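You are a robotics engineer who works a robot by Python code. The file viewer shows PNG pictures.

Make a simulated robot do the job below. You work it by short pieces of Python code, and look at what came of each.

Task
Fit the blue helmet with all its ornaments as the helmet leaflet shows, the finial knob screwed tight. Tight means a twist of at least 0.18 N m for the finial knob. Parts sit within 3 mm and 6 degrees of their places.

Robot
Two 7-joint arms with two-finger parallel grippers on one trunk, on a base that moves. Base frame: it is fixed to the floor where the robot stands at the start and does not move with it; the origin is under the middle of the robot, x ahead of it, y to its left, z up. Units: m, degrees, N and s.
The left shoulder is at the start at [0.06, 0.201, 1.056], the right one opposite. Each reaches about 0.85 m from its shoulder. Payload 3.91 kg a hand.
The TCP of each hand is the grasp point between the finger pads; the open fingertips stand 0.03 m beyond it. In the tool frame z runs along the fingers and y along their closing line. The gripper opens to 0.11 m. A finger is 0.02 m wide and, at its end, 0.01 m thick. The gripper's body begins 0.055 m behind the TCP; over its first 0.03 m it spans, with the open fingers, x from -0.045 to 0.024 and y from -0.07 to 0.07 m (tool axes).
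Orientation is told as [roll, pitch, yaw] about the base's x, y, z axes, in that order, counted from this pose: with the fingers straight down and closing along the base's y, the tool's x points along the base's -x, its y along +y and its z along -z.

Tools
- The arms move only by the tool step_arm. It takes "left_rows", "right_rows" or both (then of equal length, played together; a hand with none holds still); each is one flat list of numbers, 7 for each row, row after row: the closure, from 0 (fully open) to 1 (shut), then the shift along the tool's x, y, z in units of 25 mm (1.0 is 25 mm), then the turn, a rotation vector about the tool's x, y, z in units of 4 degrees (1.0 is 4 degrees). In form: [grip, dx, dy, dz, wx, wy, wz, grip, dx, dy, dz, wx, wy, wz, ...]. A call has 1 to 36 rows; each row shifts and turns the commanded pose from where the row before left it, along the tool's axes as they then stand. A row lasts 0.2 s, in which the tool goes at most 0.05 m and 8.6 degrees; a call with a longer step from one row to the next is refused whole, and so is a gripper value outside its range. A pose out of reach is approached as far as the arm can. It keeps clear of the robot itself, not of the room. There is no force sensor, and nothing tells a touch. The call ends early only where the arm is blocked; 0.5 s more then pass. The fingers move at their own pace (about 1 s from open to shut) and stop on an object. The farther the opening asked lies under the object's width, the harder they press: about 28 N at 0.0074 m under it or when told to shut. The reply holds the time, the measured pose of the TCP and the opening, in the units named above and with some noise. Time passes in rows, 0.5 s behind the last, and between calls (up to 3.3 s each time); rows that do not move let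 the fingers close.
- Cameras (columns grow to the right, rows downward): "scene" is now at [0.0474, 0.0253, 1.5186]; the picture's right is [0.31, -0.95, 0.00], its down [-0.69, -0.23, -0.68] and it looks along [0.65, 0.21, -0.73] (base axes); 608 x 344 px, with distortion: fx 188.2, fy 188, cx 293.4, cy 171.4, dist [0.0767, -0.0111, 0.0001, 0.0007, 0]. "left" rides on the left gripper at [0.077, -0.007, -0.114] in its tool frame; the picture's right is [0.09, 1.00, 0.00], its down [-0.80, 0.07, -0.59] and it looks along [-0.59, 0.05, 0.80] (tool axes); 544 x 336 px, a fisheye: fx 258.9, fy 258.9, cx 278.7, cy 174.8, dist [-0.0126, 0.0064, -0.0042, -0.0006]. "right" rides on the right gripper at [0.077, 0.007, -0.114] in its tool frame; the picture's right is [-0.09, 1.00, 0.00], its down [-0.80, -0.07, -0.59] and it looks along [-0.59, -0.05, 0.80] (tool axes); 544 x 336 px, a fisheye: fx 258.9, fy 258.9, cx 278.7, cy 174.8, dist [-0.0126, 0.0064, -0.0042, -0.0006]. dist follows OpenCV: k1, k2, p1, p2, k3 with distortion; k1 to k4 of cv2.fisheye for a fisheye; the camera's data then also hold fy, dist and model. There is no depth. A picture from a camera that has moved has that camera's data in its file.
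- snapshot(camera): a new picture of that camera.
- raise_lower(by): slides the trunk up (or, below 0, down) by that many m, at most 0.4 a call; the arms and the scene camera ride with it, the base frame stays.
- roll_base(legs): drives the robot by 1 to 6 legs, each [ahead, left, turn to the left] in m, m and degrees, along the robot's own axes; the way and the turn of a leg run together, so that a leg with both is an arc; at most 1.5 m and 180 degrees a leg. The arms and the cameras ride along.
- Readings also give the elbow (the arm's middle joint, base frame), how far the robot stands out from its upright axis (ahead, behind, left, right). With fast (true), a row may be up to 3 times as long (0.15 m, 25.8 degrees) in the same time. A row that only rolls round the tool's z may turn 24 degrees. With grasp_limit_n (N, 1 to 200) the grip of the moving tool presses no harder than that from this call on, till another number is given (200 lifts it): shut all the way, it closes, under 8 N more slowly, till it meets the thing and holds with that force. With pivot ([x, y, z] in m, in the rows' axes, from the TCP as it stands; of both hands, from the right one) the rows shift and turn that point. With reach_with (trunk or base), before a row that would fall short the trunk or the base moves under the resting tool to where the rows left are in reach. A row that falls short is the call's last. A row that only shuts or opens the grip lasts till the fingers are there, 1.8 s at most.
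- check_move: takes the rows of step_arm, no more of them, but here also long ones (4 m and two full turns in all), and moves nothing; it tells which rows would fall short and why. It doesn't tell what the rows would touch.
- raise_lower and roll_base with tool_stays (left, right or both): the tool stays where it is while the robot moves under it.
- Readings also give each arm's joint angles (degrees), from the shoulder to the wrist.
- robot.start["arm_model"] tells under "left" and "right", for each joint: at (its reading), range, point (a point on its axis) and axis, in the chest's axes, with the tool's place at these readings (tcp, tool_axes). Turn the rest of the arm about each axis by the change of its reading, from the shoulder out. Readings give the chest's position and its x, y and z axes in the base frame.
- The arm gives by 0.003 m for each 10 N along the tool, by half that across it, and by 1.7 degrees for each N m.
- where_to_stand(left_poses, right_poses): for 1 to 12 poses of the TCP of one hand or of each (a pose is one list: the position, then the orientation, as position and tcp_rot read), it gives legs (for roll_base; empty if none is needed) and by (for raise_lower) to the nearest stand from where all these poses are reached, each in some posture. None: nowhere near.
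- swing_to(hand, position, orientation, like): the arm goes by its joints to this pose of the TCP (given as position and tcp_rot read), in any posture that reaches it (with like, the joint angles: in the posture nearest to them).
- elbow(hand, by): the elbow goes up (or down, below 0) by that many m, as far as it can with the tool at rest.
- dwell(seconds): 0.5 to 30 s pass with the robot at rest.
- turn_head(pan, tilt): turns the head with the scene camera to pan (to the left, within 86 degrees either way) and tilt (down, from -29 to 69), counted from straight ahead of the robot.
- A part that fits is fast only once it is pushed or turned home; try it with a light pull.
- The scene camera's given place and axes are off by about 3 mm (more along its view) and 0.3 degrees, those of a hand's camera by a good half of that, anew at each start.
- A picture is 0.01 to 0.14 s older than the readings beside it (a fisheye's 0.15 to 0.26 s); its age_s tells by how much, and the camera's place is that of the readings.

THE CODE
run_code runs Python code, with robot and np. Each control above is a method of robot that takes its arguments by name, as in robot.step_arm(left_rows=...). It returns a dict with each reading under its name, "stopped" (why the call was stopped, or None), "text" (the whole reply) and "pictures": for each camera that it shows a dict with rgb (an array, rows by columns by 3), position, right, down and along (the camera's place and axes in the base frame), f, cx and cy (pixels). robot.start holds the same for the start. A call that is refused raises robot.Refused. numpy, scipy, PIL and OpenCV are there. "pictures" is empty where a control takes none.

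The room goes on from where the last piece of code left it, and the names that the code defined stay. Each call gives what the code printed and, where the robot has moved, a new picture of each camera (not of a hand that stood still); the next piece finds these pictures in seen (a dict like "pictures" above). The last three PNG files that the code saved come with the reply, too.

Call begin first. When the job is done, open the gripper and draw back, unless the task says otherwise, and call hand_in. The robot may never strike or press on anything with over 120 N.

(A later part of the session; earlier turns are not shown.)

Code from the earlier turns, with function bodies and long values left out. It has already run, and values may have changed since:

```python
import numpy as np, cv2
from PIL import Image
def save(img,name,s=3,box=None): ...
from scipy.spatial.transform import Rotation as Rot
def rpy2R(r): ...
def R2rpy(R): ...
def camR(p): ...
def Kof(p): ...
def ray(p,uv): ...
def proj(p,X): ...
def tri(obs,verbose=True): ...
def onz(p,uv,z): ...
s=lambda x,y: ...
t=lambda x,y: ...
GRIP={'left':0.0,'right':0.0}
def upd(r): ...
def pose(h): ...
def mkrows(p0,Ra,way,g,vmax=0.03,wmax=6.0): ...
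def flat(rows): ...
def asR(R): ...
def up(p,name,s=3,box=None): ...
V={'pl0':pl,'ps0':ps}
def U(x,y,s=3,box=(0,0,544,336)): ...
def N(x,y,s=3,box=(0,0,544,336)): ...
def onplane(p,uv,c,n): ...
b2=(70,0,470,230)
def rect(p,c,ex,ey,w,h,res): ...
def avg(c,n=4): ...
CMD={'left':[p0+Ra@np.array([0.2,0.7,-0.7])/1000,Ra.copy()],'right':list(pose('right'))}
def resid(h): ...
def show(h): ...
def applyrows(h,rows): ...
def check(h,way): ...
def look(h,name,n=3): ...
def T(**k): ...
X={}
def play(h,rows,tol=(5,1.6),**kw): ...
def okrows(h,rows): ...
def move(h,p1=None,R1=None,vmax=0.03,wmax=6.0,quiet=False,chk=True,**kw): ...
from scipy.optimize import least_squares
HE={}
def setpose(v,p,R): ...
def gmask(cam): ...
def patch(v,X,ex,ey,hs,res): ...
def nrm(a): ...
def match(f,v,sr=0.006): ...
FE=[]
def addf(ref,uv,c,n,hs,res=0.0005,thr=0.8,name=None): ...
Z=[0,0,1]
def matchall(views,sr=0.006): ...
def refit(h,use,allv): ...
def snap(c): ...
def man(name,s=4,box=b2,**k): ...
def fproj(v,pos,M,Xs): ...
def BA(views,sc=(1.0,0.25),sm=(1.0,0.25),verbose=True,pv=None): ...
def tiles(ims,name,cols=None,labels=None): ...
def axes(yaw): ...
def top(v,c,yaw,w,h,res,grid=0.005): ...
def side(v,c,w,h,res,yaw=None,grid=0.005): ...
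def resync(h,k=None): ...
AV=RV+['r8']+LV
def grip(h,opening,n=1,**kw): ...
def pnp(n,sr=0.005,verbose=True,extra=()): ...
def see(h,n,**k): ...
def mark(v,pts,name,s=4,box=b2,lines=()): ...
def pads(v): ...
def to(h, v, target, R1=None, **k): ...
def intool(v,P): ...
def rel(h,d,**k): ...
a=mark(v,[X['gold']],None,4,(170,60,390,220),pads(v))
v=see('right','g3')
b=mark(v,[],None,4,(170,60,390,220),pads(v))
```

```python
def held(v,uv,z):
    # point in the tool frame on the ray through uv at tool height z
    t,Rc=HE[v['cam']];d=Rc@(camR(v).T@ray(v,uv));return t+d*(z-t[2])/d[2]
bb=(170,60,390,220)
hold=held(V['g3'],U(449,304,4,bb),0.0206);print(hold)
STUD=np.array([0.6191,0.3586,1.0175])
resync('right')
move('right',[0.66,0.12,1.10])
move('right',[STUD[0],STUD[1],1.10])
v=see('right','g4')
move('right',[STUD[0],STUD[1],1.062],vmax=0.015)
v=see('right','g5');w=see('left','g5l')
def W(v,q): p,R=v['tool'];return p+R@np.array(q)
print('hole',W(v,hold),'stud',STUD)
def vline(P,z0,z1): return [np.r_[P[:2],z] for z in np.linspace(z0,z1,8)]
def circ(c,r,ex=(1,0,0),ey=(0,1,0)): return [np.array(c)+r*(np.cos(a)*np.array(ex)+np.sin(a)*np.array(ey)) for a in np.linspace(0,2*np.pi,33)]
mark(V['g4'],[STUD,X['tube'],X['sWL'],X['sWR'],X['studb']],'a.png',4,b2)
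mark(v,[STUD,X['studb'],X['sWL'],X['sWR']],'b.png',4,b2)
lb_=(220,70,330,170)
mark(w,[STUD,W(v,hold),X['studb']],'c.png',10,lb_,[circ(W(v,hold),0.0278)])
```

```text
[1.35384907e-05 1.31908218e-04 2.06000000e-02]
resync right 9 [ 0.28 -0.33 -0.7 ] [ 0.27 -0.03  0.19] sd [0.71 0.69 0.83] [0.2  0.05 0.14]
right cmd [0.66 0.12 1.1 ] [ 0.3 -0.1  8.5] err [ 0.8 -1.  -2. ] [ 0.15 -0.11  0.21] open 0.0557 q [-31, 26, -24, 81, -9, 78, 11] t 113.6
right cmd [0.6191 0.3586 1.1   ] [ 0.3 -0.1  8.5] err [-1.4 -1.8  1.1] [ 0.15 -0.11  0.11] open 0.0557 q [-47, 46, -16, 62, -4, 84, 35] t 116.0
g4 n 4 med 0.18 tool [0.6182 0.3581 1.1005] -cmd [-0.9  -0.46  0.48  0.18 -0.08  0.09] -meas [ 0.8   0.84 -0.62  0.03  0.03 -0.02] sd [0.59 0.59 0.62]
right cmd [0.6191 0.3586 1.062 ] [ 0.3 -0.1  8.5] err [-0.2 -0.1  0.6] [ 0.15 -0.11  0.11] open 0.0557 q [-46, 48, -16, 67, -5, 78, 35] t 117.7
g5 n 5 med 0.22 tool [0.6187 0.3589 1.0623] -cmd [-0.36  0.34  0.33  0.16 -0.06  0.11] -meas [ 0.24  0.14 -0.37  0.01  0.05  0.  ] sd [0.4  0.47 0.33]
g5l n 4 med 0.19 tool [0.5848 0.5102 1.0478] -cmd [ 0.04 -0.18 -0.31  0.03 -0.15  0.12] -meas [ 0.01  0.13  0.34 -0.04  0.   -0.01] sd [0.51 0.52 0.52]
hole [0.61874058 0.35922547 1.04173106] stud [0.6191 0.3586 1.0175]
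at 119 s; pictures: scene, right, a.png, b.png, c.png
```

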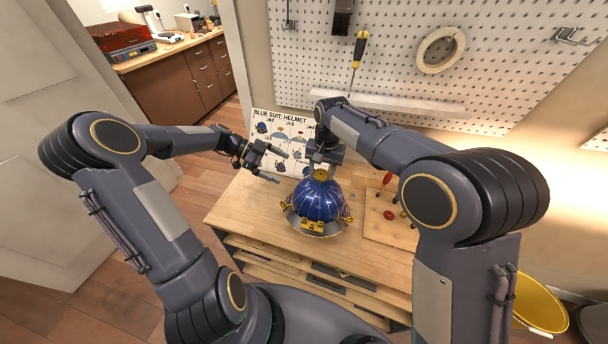

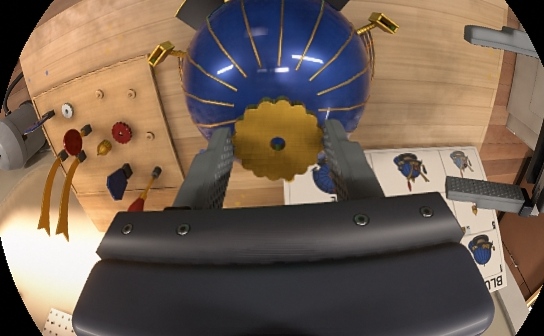

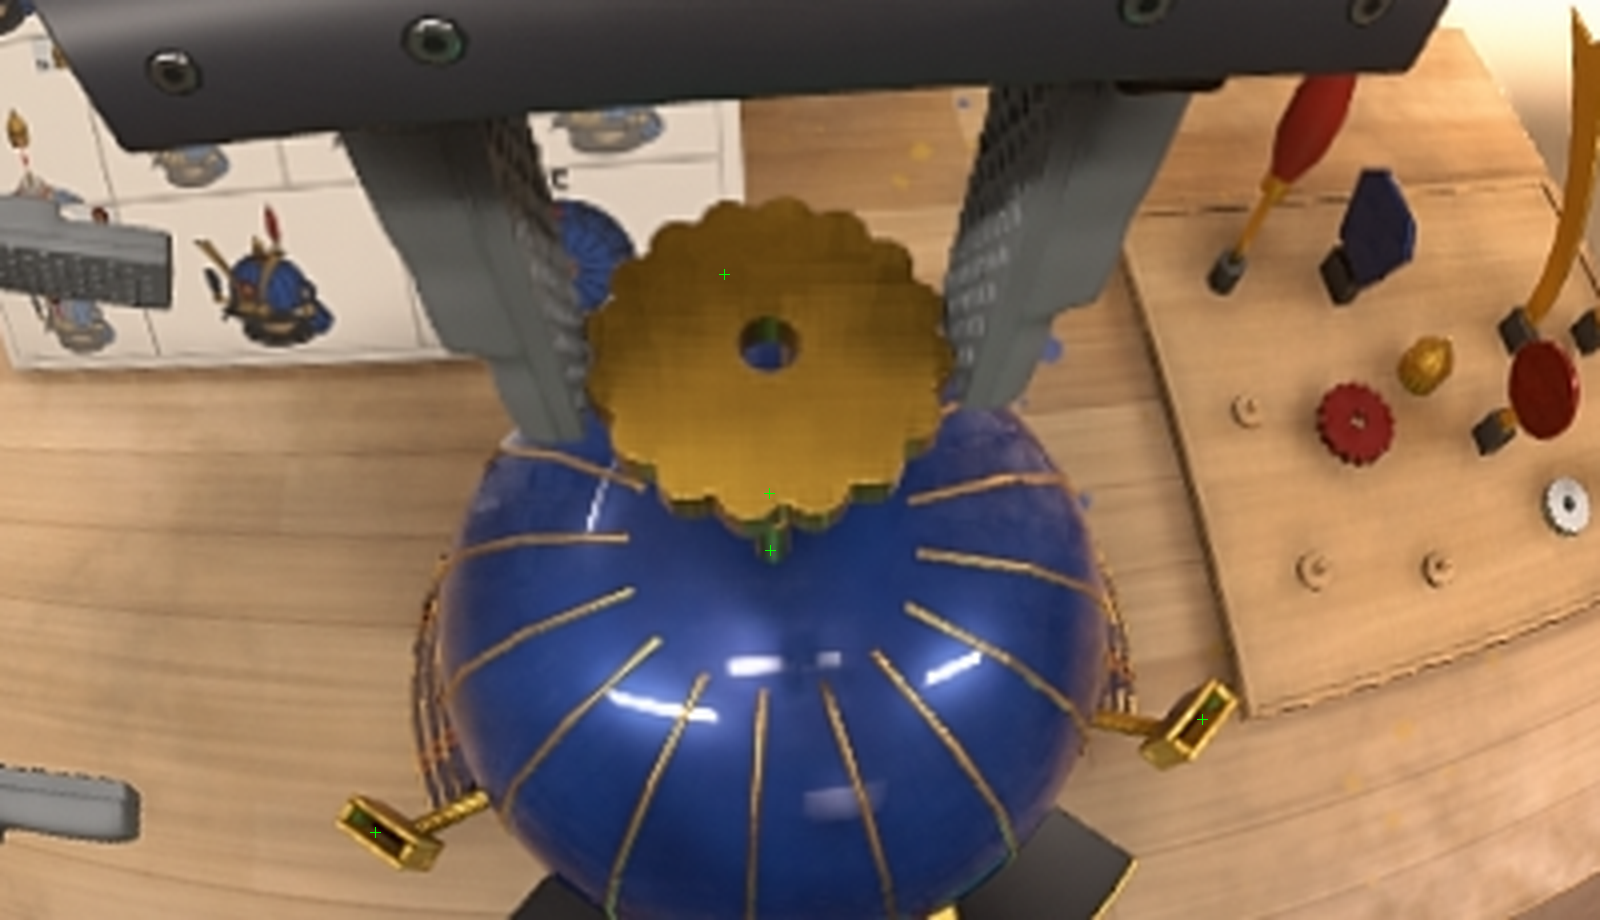

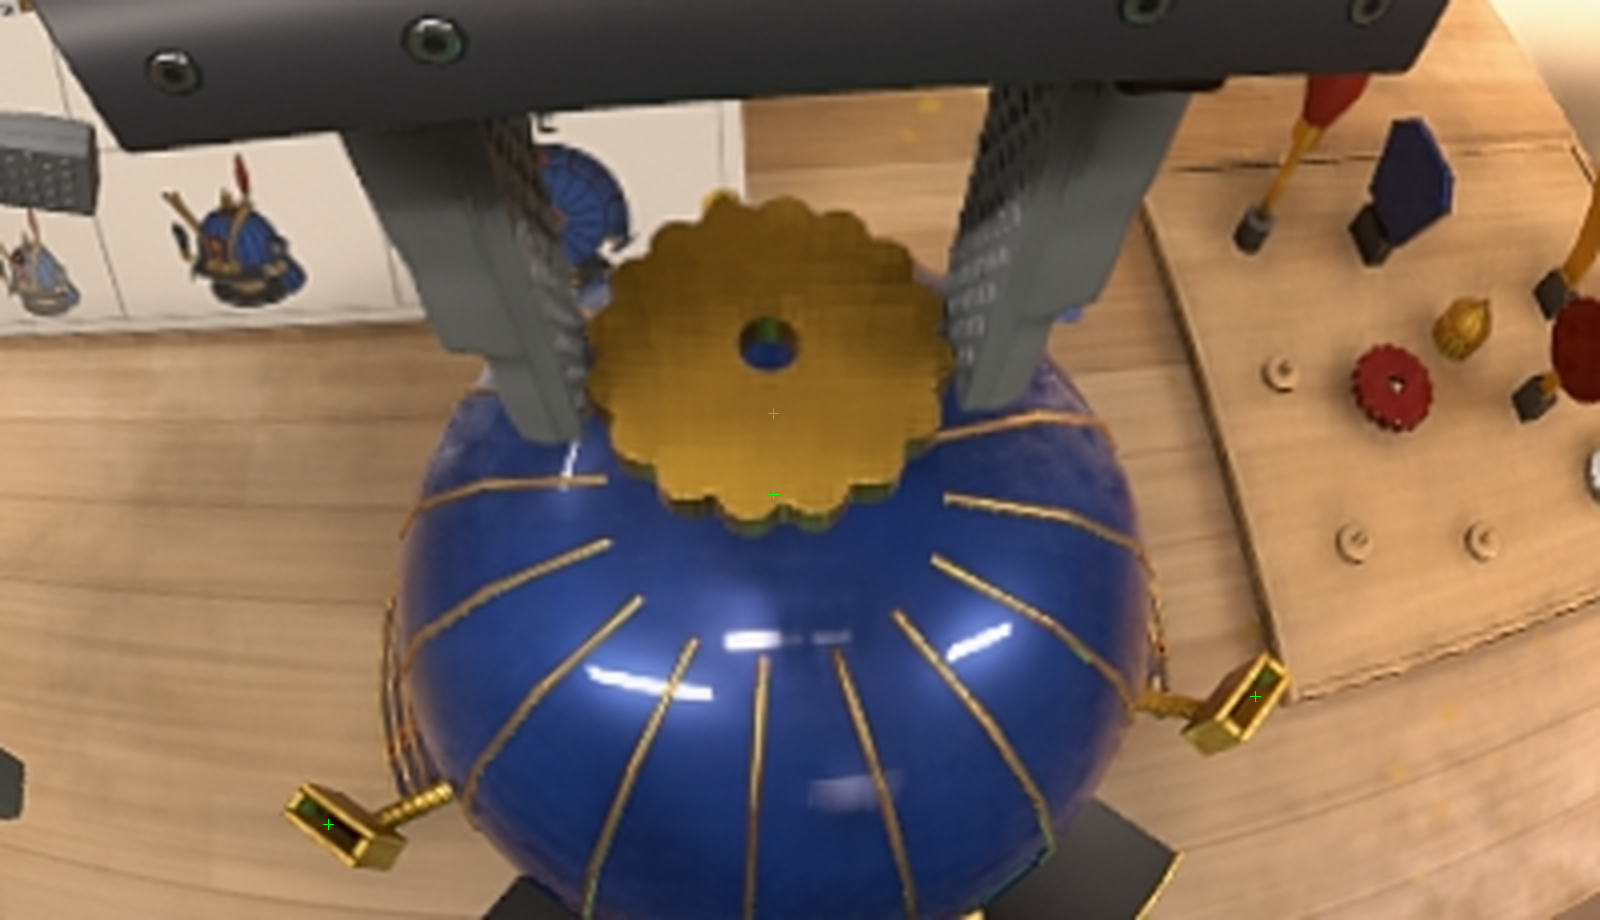

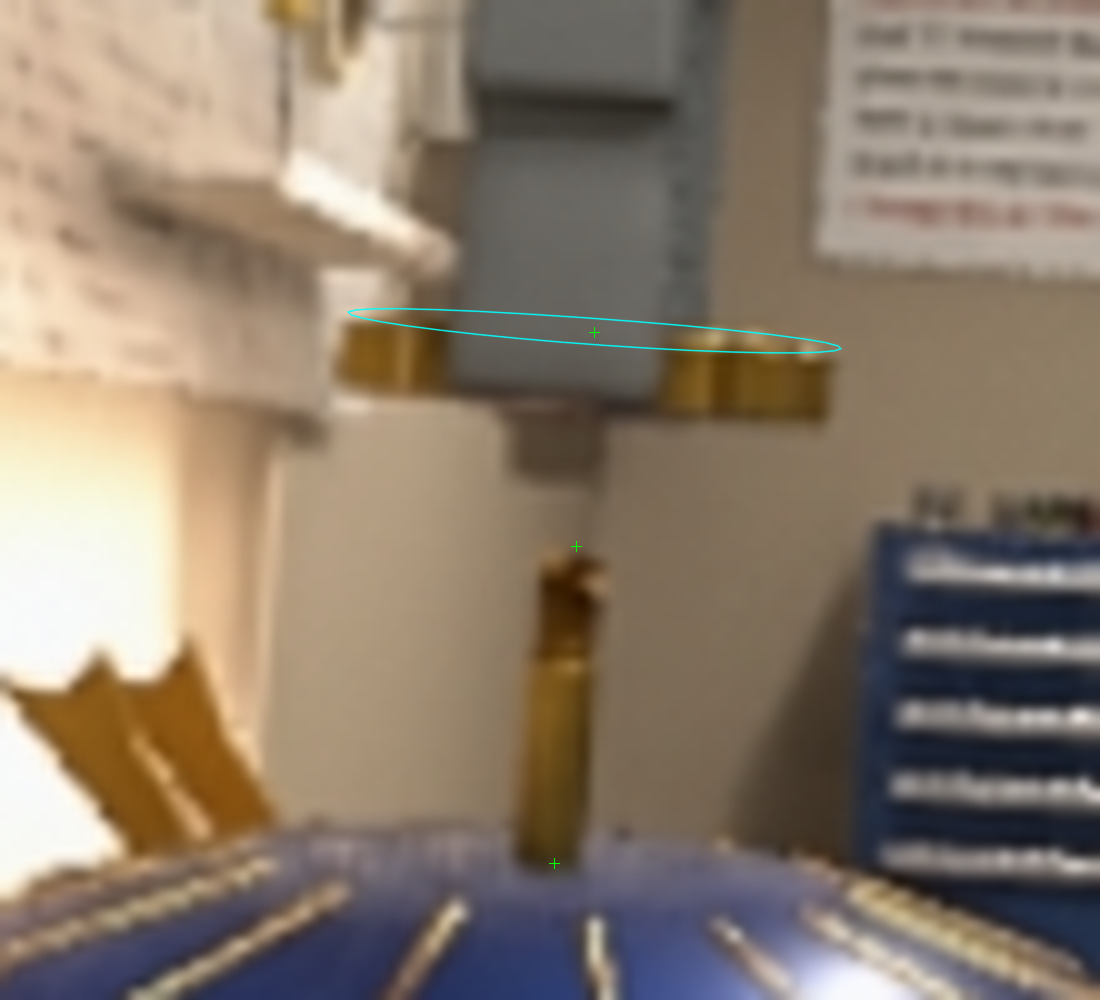

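```python
rb_=(220,90,340,190)
def duo(tag,pts=(),rbox=rb_,lbox=lb_,s=6):
    v=look('right',tag);setpose(v,*v['meas']);w=avg('left',3);del w['all'];V[tag+'l']=w;setpose(w,*w['meas'])
    return [mark(v,[],None,s,rbox),mark(w,[],None,s,lbox)]
rel('right',[0.1,-0.5,-14],vmax=0.005); A=duo('g6')
rel('right',[0,0,-10],vmax=0.002); B=duo('g7')
tiles(A+B,'a.png',2)
```

```text
right cmd [0.6192 0.3581 1.048 ] [ 0.3 -0.1  8.5] err [-1.1 -0.5 -0. ] [ 0.15 -0.11  0.11] open 0.0557 q [-46, 48, -16, 69, -5, 75, 35] t 119.8
right cmd [0.6192 0.3581 1.038 ] [ 0.3 -0.1  8.5] err [-0.7  2.1 -2. ] [ 0.15 -0.11  0.11] open 0.0557 q [-46, 49, -16, 70, -5, 74, 35] t 121.8
at 122 s; pictures: scene, right, a.png
```

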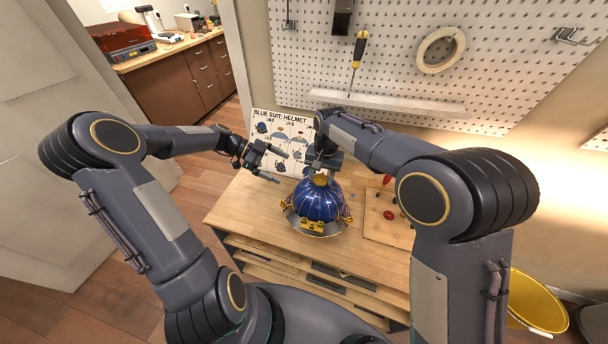

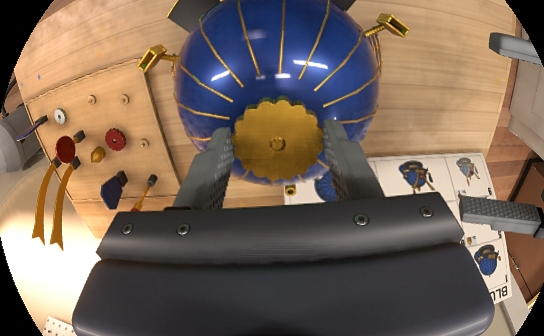

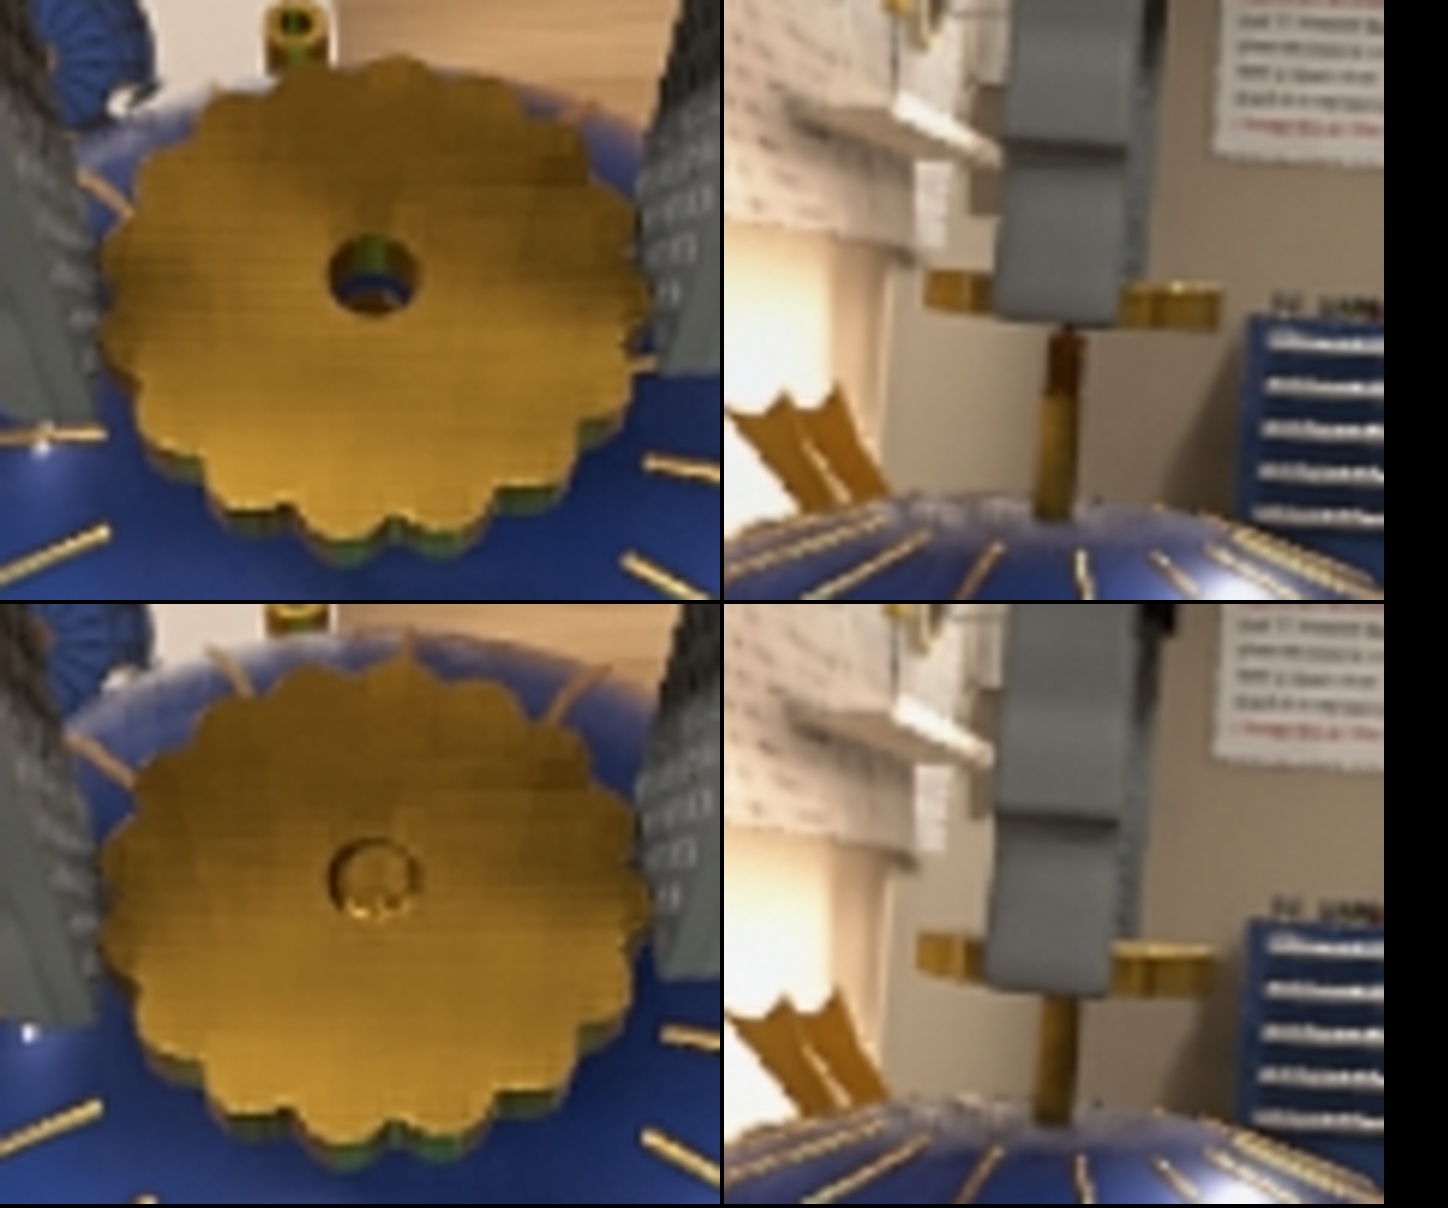

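```python
rel('right',[0,0,-28],vmax=0.004); A=duo('g8')
tiles(A,'a.png',2)
```

```text
right cmd [0.6192 0.3581 1.01  ] [ 0.3 -0.1  8.5] err [-0.3  1.1 -0.5] [-0.16 -0.06  0.01] open 0.0557 q [-45, 50, -16, 72, -5, 70, 35] t 124.0
at 125 s; pictures: scene, right, a.png
```

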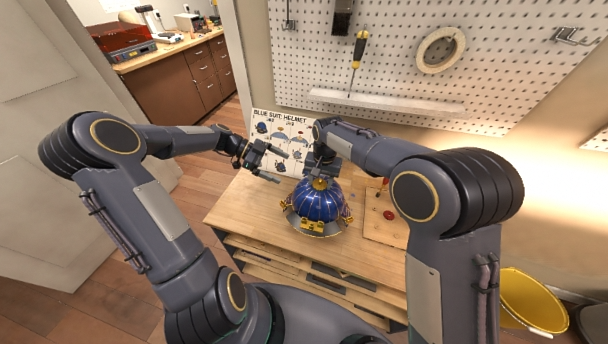

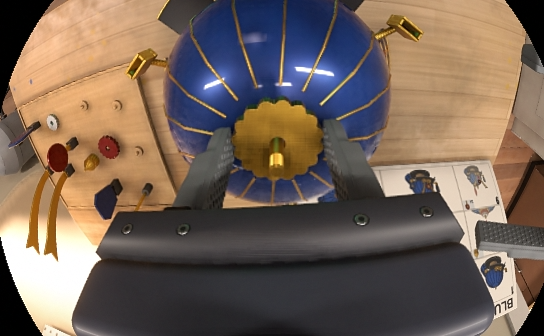

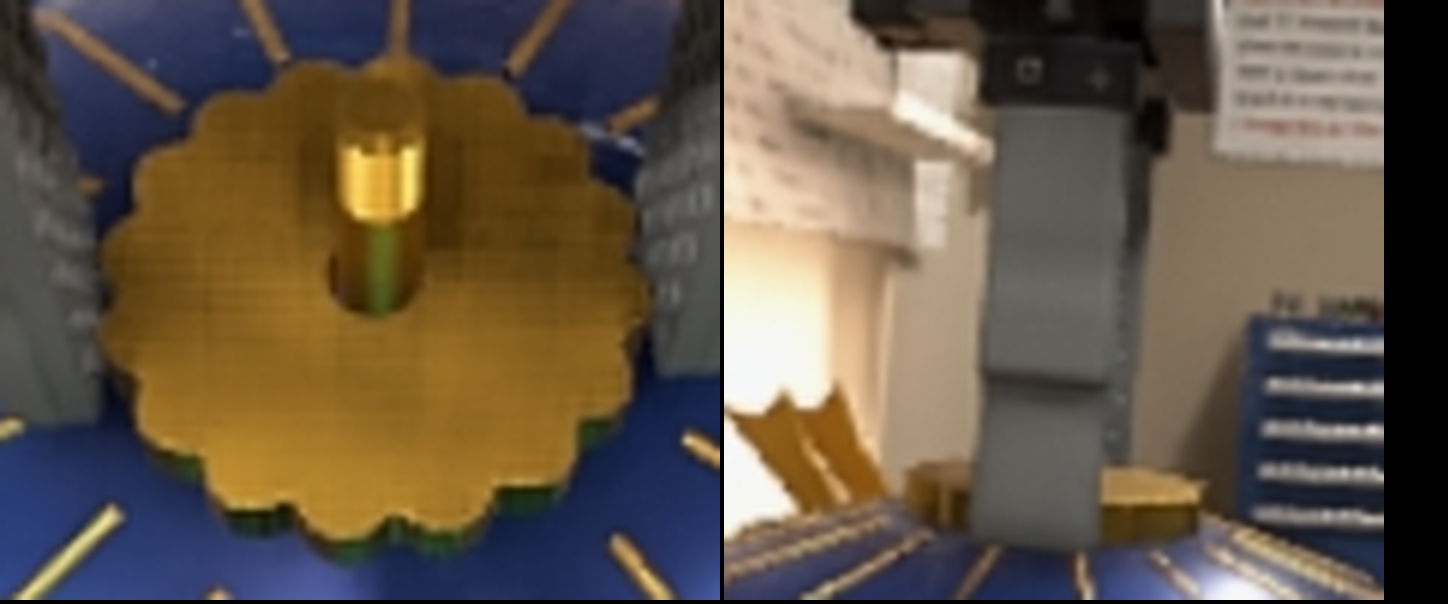

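```python
grip('right',0.066); A=duo('g9')
rel('right',[0,0,60],vmax=0.015); B=duo('g10')
tiles(A+B,'a.png',2)
for f in FE:
    if f['name']=='gold': f['gone']=True
move('right',[0.62,0.34,1.11]); move('right',[0.72,0.09,1.06],[0,0,8.3])
grip('right',0.06)
move('right',[X['red'][0],X['red'][1],0.86],vmax=0.025)
v=see('right','d0'); print(intool(v,X['red']))
mark(v,[X['red'],X['silver'],X['knobtip']],'b.png',4,b2,pads(v))
```

```text
right opening 0.0664
right cmd [0.6192 0.3581 1.07  ] [ 0.3 -0.1  8.5] err [-0.2  0.8 -2.4] [-0.15 -0.16  0.01] open 0.0663 q [-46, 48, -16, 66, -5, 79, 35] t 127.0
right cmd [0.62 0.34 1.11] [ 0.3 -0.1  8.5] err [-1.4  0.  -2.7] [-0.15 -0.16  0.11] open 0.0663 q [-46, 44, -16, 64, -6, 85, 34] t 128.3
right cmd [0.72 0.09 1.06] [0.  0.  8.3] err [ 0.1  0.9 -2.7] [ 0.21 -0.07  0.3 ] open 0.0663 q [-21, 35, -22, 72, -8, 76, 4] t 130.7
right opening 0.0602
right cmd [0.7419 0.0805 0.86  ] [0.  0.  8.3] err [-0.7 -0.2 -0.4] [ 0.1   0.01 -0.2 ] open 0.0602 q [-10, 52, -20, 78, -6, 50, 1] t 133.6
d0 n 6 med 0.07 tool [0.7417 0.08   0.8587] -cmd [-0.24 -0.54 -1.26  0.06 -0.   -0.25] -meas [ 0.36 -0.21 -1.06 -0.04 -0.02 -0.05] sd [0.16 0.16 0.18]
[-0.3   0.44 56.92]
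at 134 s; pictures: scene, right, a.png, b.png
```

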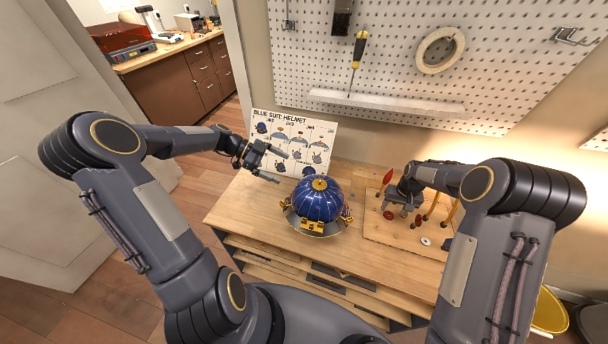

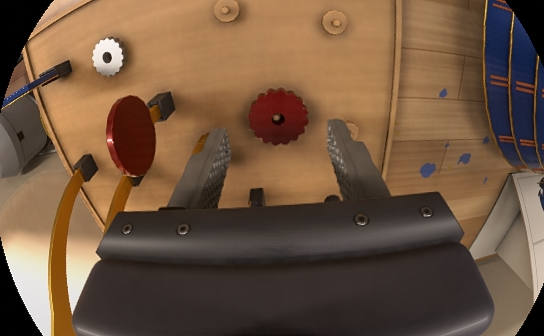

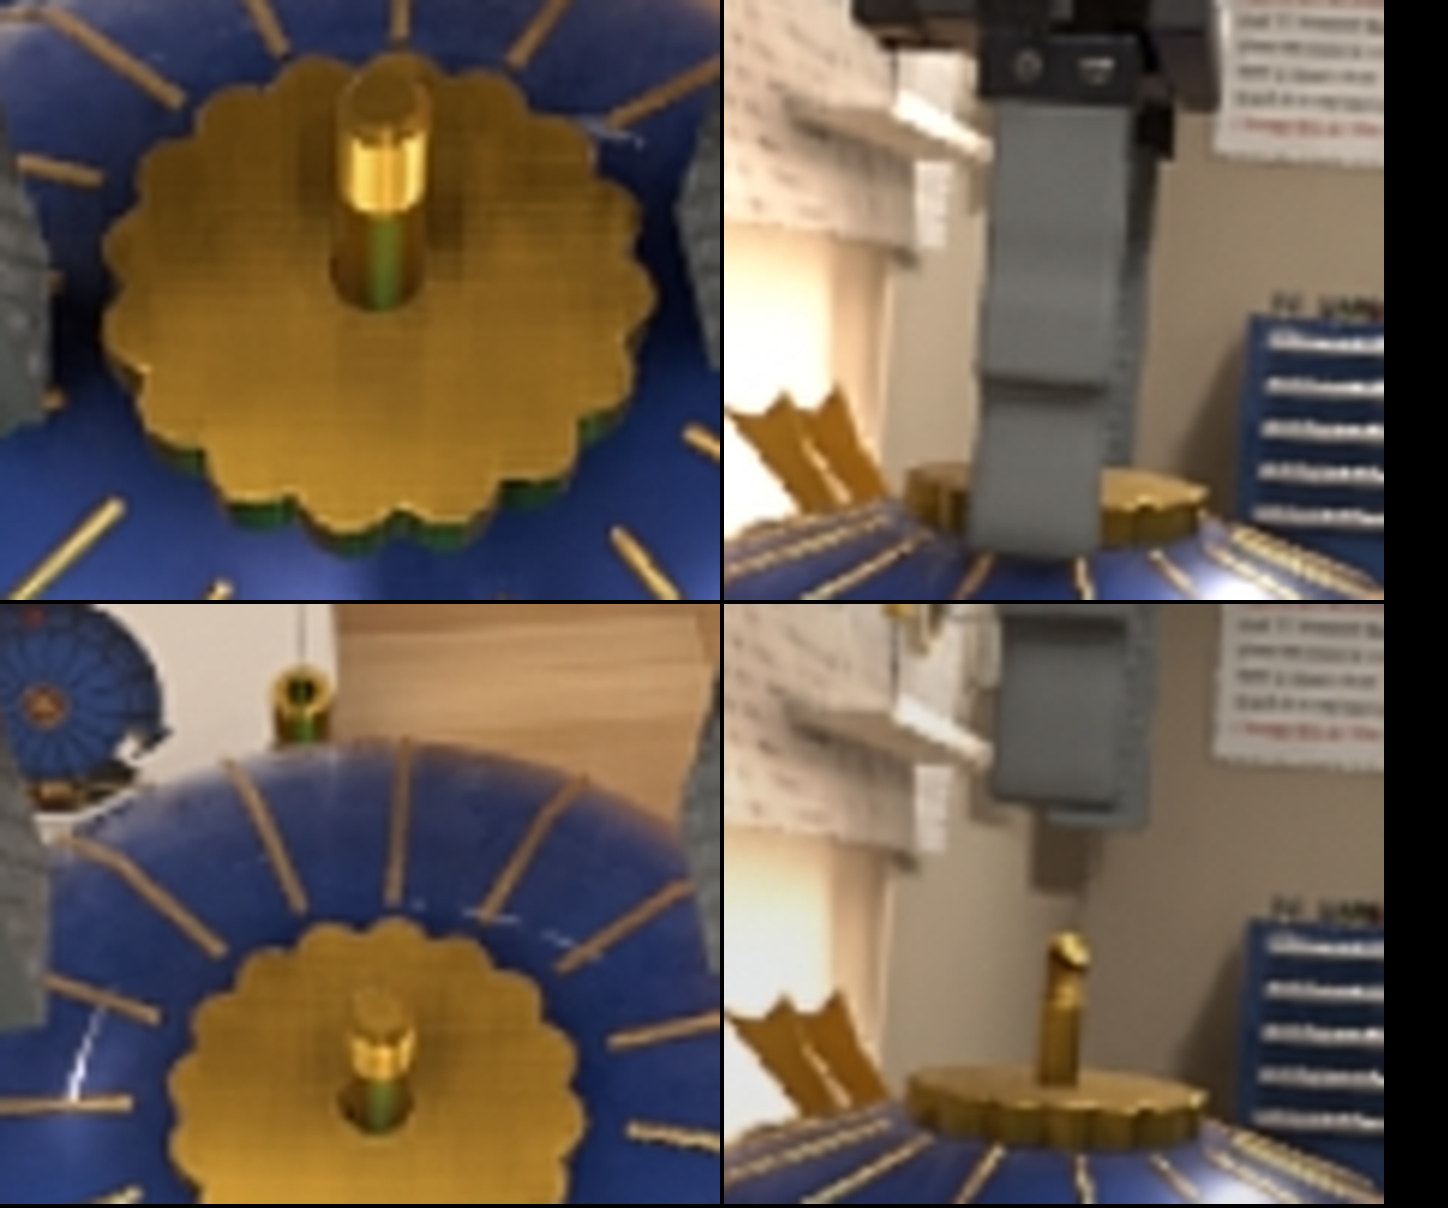

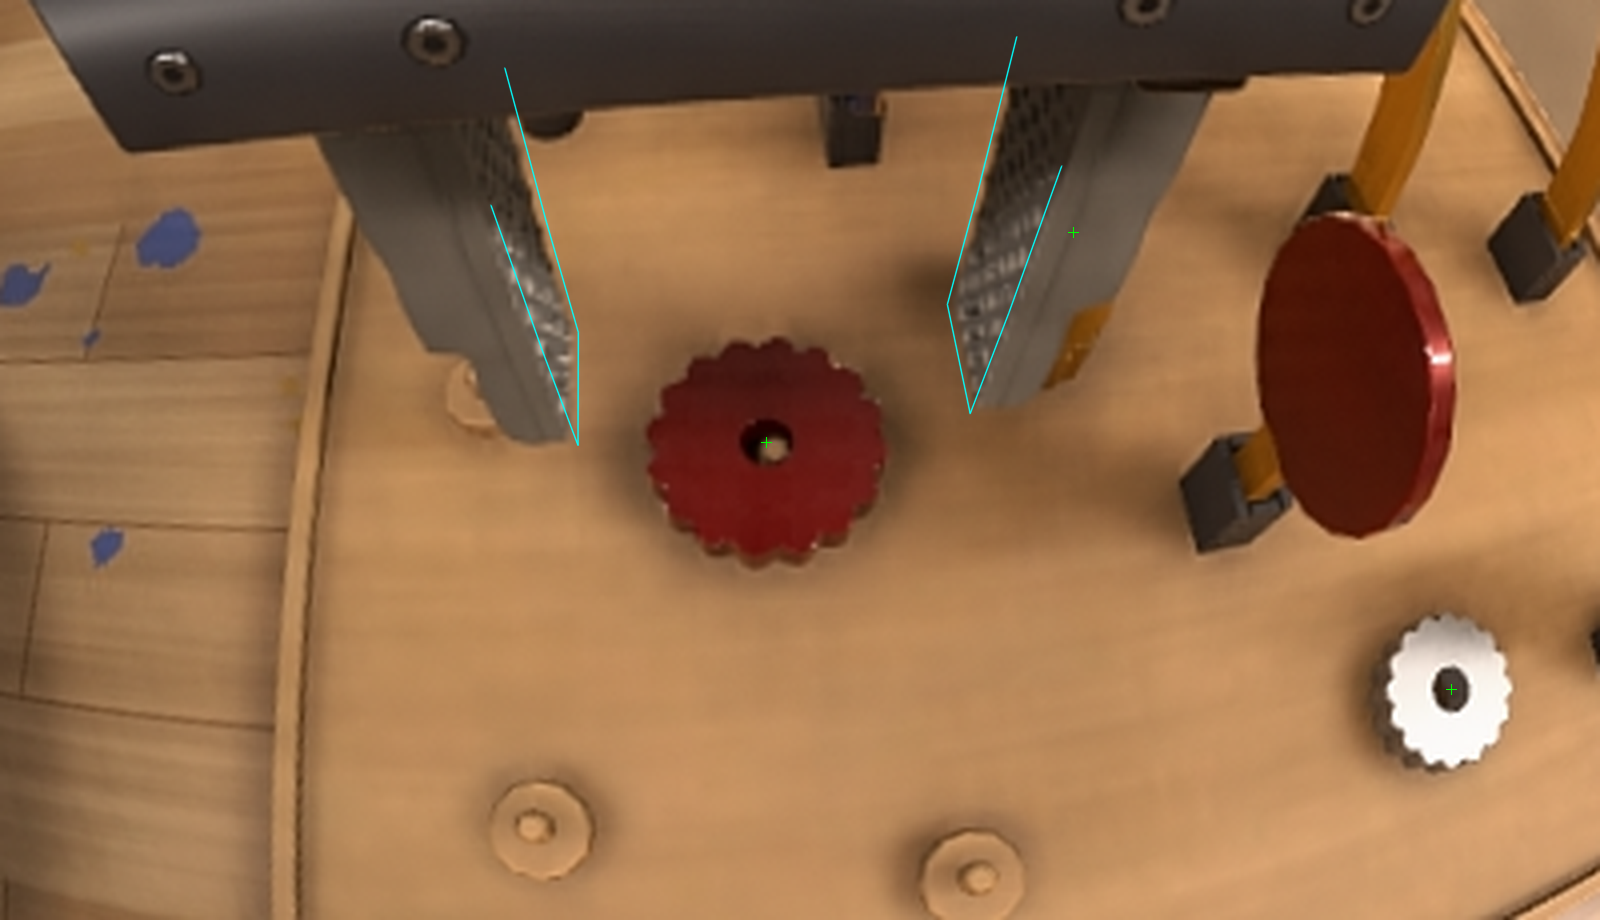

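```python
grip('right',0.054)
to('right',v,[X['red'][0],X['red'][1],0.8252],vmax=0.012)
v=see('right','d1'); print(intool(v,X['red']))
q=intool(v,X['red'])
assert abs(q[0])<2 and abs(q[1])<2 and abs(q[2]-23.4)<1.5
grip('right',0.048)
grip('right',0.0,grasp_limit_n=16)
v=see('right','d2');print(intool(v,X['red']))
a=mark(v,[X['red']],None,4,bb,pads(v))
rel('right',[0,0,15],vmax=0.005)
rel('right',[0,0,50],vmax=0.02)
v=see('right','d3')
b=mark(v,[],None,4,bb,pads(v))
tiles([a,b],'a.png')
```

```text
right opening 0.0542
right cmd [0.7421 0.0811 0.8265] [0.  0.  8.3] err [-0.3 -0.4 -1.1] [ 0.08  0.11 -0.2 ] open 0.0542 q [-9, 56, -21, 78, -4, 46, 0] t 136.1
d1 n 5 med 0.02 tool [0.7425 0.0798 0.8251] -cmd [ 0.39 -1.27 -1.34 -0.01  0.07 -0.26] -meas [ 0.82 -0.7  -0.48 -0.09 -0.04 -0.05] sd [0.12 0.27 0.16]
[ 0.49  0.81 23.31]
right opening 0.0484
right opening 0.0434
d2 n 6 med 0.12 tool [0.7428 0.0801 0.8251] -cmd [ 0.63 -0.93 -1.38 -0.21  0.05 -0.3 ] -meas [ 0.77 -0.26 -0.31 -0.19 -0.05 -0.1 ] sd [0.12 0.17 0.17]
[ 0.78  0.59 23.27]
right cmd [0.7421 0.0811 0.8415] [0.  0.  8.3] err [-1.1  0.2 -0.7] [-0.01  0.1  -0.3 ] open 0.0434 q [-10, 55, -21, 78, -4, 48, 0] t 140.3
right cmd [0.7421 0.0811 0.8915] [0.  0.  8.3] err [ 1.   0.5 -0.5] [-0.01  0.1  -0.2 ] open 0.0434 q [-12, 50, -21, 78, -5, 54, 1] t 141.2
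d3 n 5 med 0.11 tool [0.7431 0.0815 0.8901] -cmd [ 1.    0.41 -1.39 -0.05  0.07 -0.26] -meas [-0.06 -0.21 -0.42 -0.04 -0.03 -0.06] sd [0.21 0.29 0.21]
at 142 s; pictures: scene, right, a.png
```

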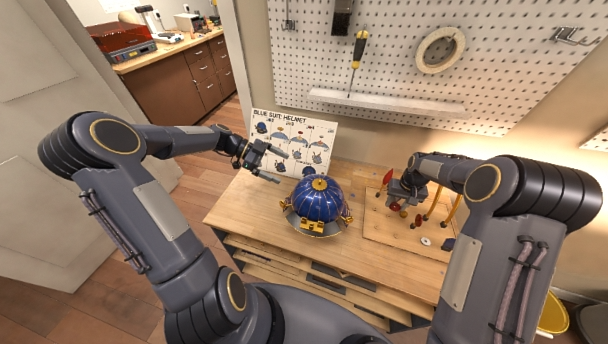

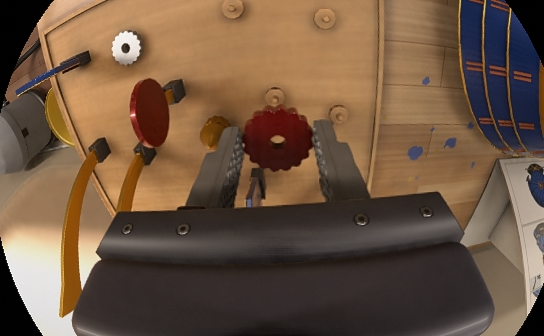

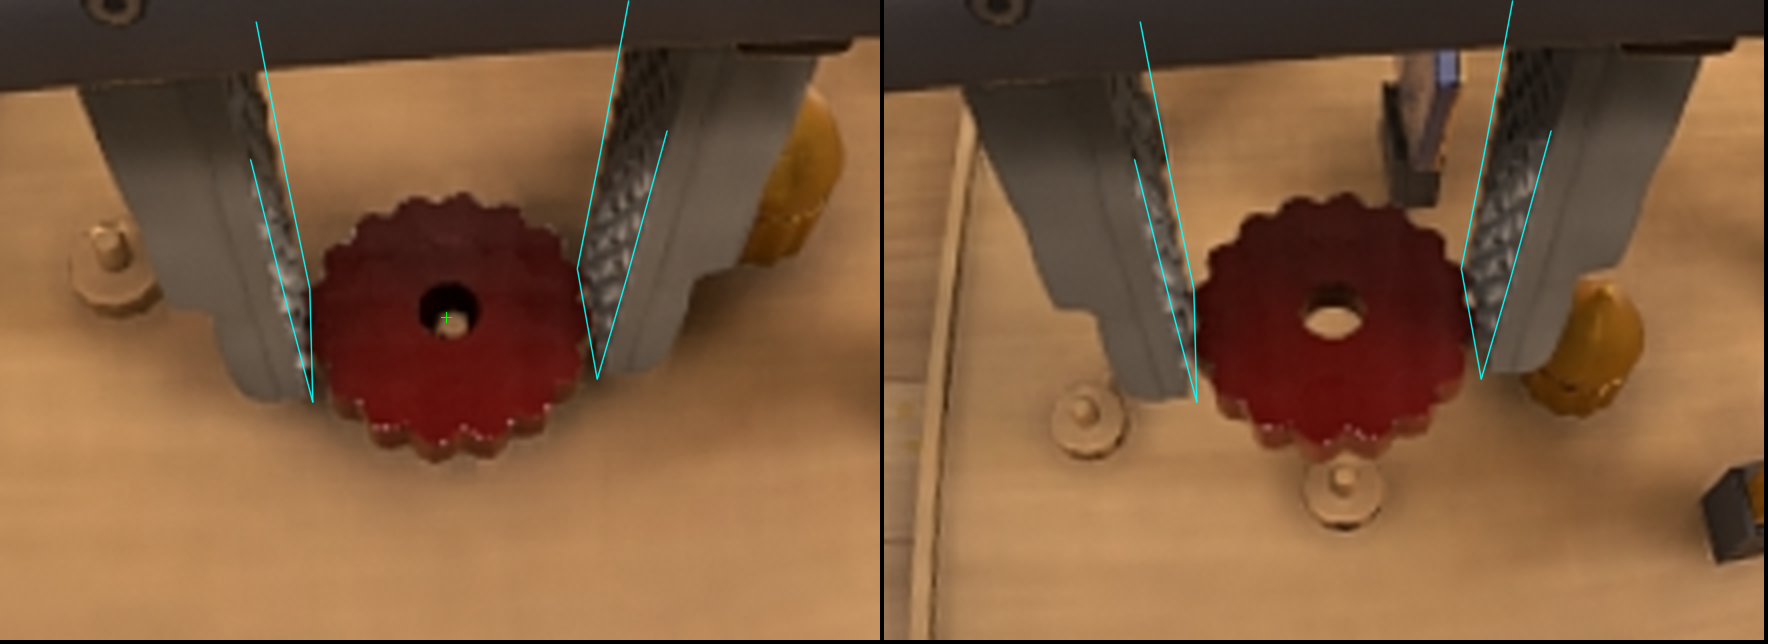

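```python
hold=held(V['d3'],U(449,311,4,bb),0.0233);print(hold)
for f in FE:
    if f['name']=='red': f['gone']=True
# helmet features for locating the camera
def addfixed(ref,P,hs,n=(0,0,1),thr=0.7,name=None):
    addf(ref,proj(V[ref],np.array(P)),P,n,hs,res=0.0004,thr=thr,name=name);f=FE[-1];f['obs']={ref:f['uv']};f['Xba']=f['X'].copy();f['fix']=True
N0=len(FE)
for xy in [(547,538),(553,587),(583,629),(631,658),(691,667),(752,657),(798,620),(828,578),(835,527),(820,485),(787,447),(596,450),(640,428),(742,425),(690,418)]:
    addf('h3',U(*xy,4,b2),[0,0,0.9775],Z,0.007,res=0.0004,thr=0.75,name='rib')
for k,ref,hs in [('sWL','h3',0.013),('sWR','h3',0.013),('tube','h4',0.008)]:
    addf(ref,proj(V[ref],X[k]),X[k],Z,hs,res=0.0004,thr=0.7,name=k)
AV2=AV+['g4','g5']
_FE=FE;FE=_FE[N0:];matchall(AV2,0.003);FE=_FE
for f in FE[N0:]:
    o=f['obs']
    if len(o)>=3:
        for it in range(3):
            Xp=tri([(V[n],uv) for n,uv in o.items()],False);e={n:np.linalg.norm(proj(V[n],Xp)-uv) for n,uv in o.items()}
            wv=max(e,key=e.get)
            if e[wv]>0.7 and len(o)>3 and wv!=f['ref']: del o[wv]
        f['Xba']=Xp;print(f['name'],len(o),np.round(Xp,4),round(np.hypot(*(Xp-STUD)[:2]),4),round(max(e.values()),2))
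move('right',[0.70,0.09,1.10])
move('right',[STUD[0],STUD[1],1.10])
move('right',[STUD[0],STUD[1],1.058],vmax=0.015)
v=see('right','d5');w=see('left','d5l')
print('hole',W(v,hold),'stud',STUD)
a=mark(v,[STUD,X['studb']],None,6,(210,60,350,190))
b=mark(w,[STUD,W(v,hold),X['studb']],None,8,lb_,[circ(W(v,hold),0.0217)])
tiles([a,b],'a.png')
```

```text
[-3.02436081e-04  9.08084877e-05  2.33000000e-02]
rib 3 [0.5948 0.3836 0.9794] 0.0349 0.26
rib 5 [0.6518 0.3454 0.9796] 0.0353 0.64
rib 3 [0.6435 0.3828 0.9804] 0.0344 0.22
rib 3 [0.6515 0.3722 0.9792] 0.0351 0.48
sWL 7 [0.5407 0.4712 0.9022] 0.1372 0.45
right cmd [0.7  0.09 1.1 ] [0.  0.  8.3] err [0.4 2.2 1.7] [-0.01  0.1  -0.2 ] open 0.0434 q [-24, 31, -22, 71, -9, 82, 6] t 143.8
right cmd [0.6191 0.3586 1.1   ] [0.  0.  8.3] err [ 0.2 -1.  -1.1] [-0.01  0.1  -0.2 ] open 0.0434 q [-47, 47, -17, 62, -4, 84, 35] t 146.3
right cmd [0.6191 0.3586 1.058 ] [0.  0.  8.3] err [ 0.  -0.4 -2.1] [-0.01  0.1  -0.2 ] open 0.0434 q [-47, 48, -17, 67, -4, 78, 35] t 147.5
d5 n 6 med 0.22 tool [0.6191 0.3584 1.0568] -cmd [-0.02 -0.21 -1.16  0.03  0.08 -0.19] -meas [-0.02  0.19  0.74  0.04 -0.01  0.01] sd [0.3  0.32 0.32]
d5l n 4 med 0.18 tool [0.5848 0.5103 1.0478] -cmd [ 0.05 -0.15 -0.33  0.04 -0.16  0.13] -meas [ 0.02  0.15  0.33 -0.03 -0.    0.  ] sd [0.51 0.52 0.52]
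hole [0.61933414 0.35853471 1.0335398 ] stud [0.6191 0.3586 1.0175]
at 149 s; pictures: scene, right, a.png
```

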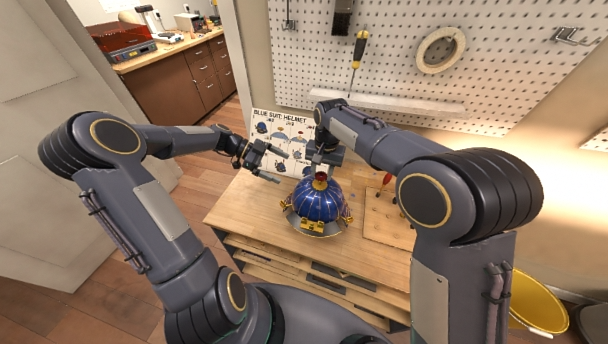

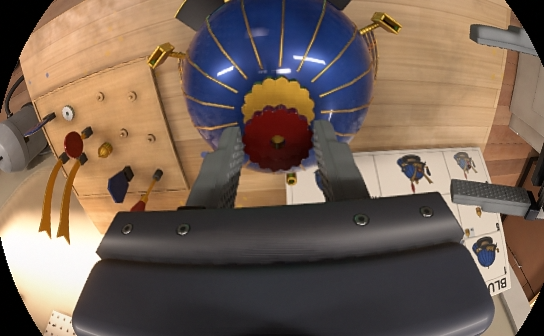

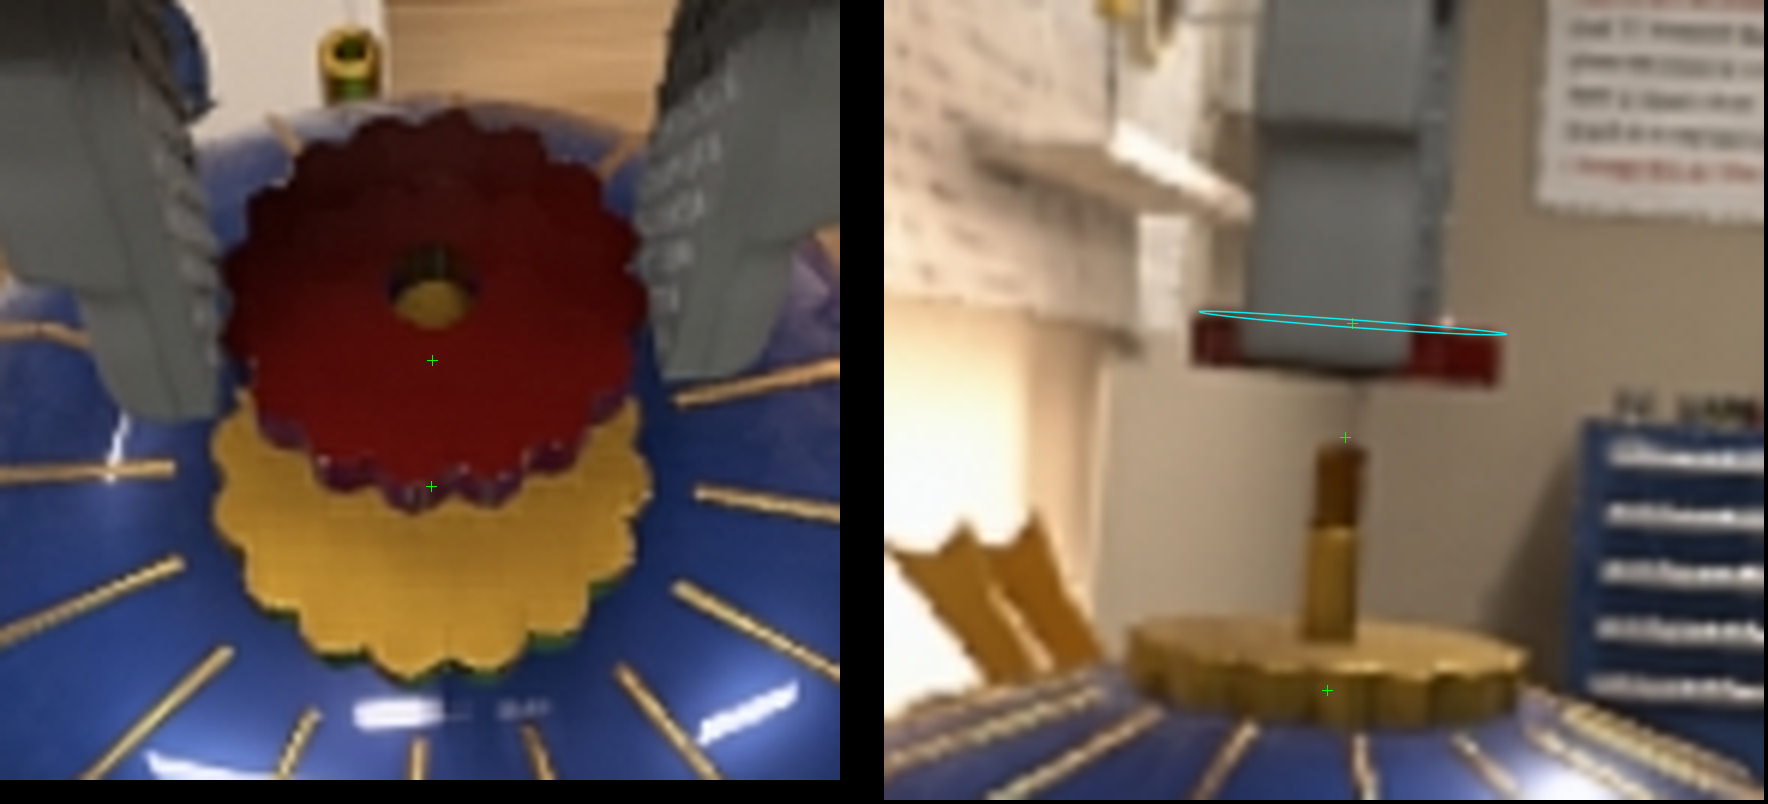

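```python
rel('right',[-0.1,0,-8],vmax=0.005)
rel('right',[0,0,-9],vmax=0.002); A=duo('d6')
tiles(A,'a.png',2)
```

```text
right cmd [0.619  0.3586 1.05  ] [0.  0.  8.3] err [ 0.5  0.7 -0. ] [-0.01  0.1  -0.2 ] open 0.0434 q [-47, 48, -16, 68, -4, 76, 35] t 149.4
right cmd [0.619  0.3586 1.041 ] [0.  0.  8.3] err [-0.4 -0.6  0.2] [-0.01  0.1  -0.2 ] open 0.0434 q [-46, 49, -16, 69, -4, 75, 35] t 150.8
at 151 s; pictures: scene, right, a.png
```

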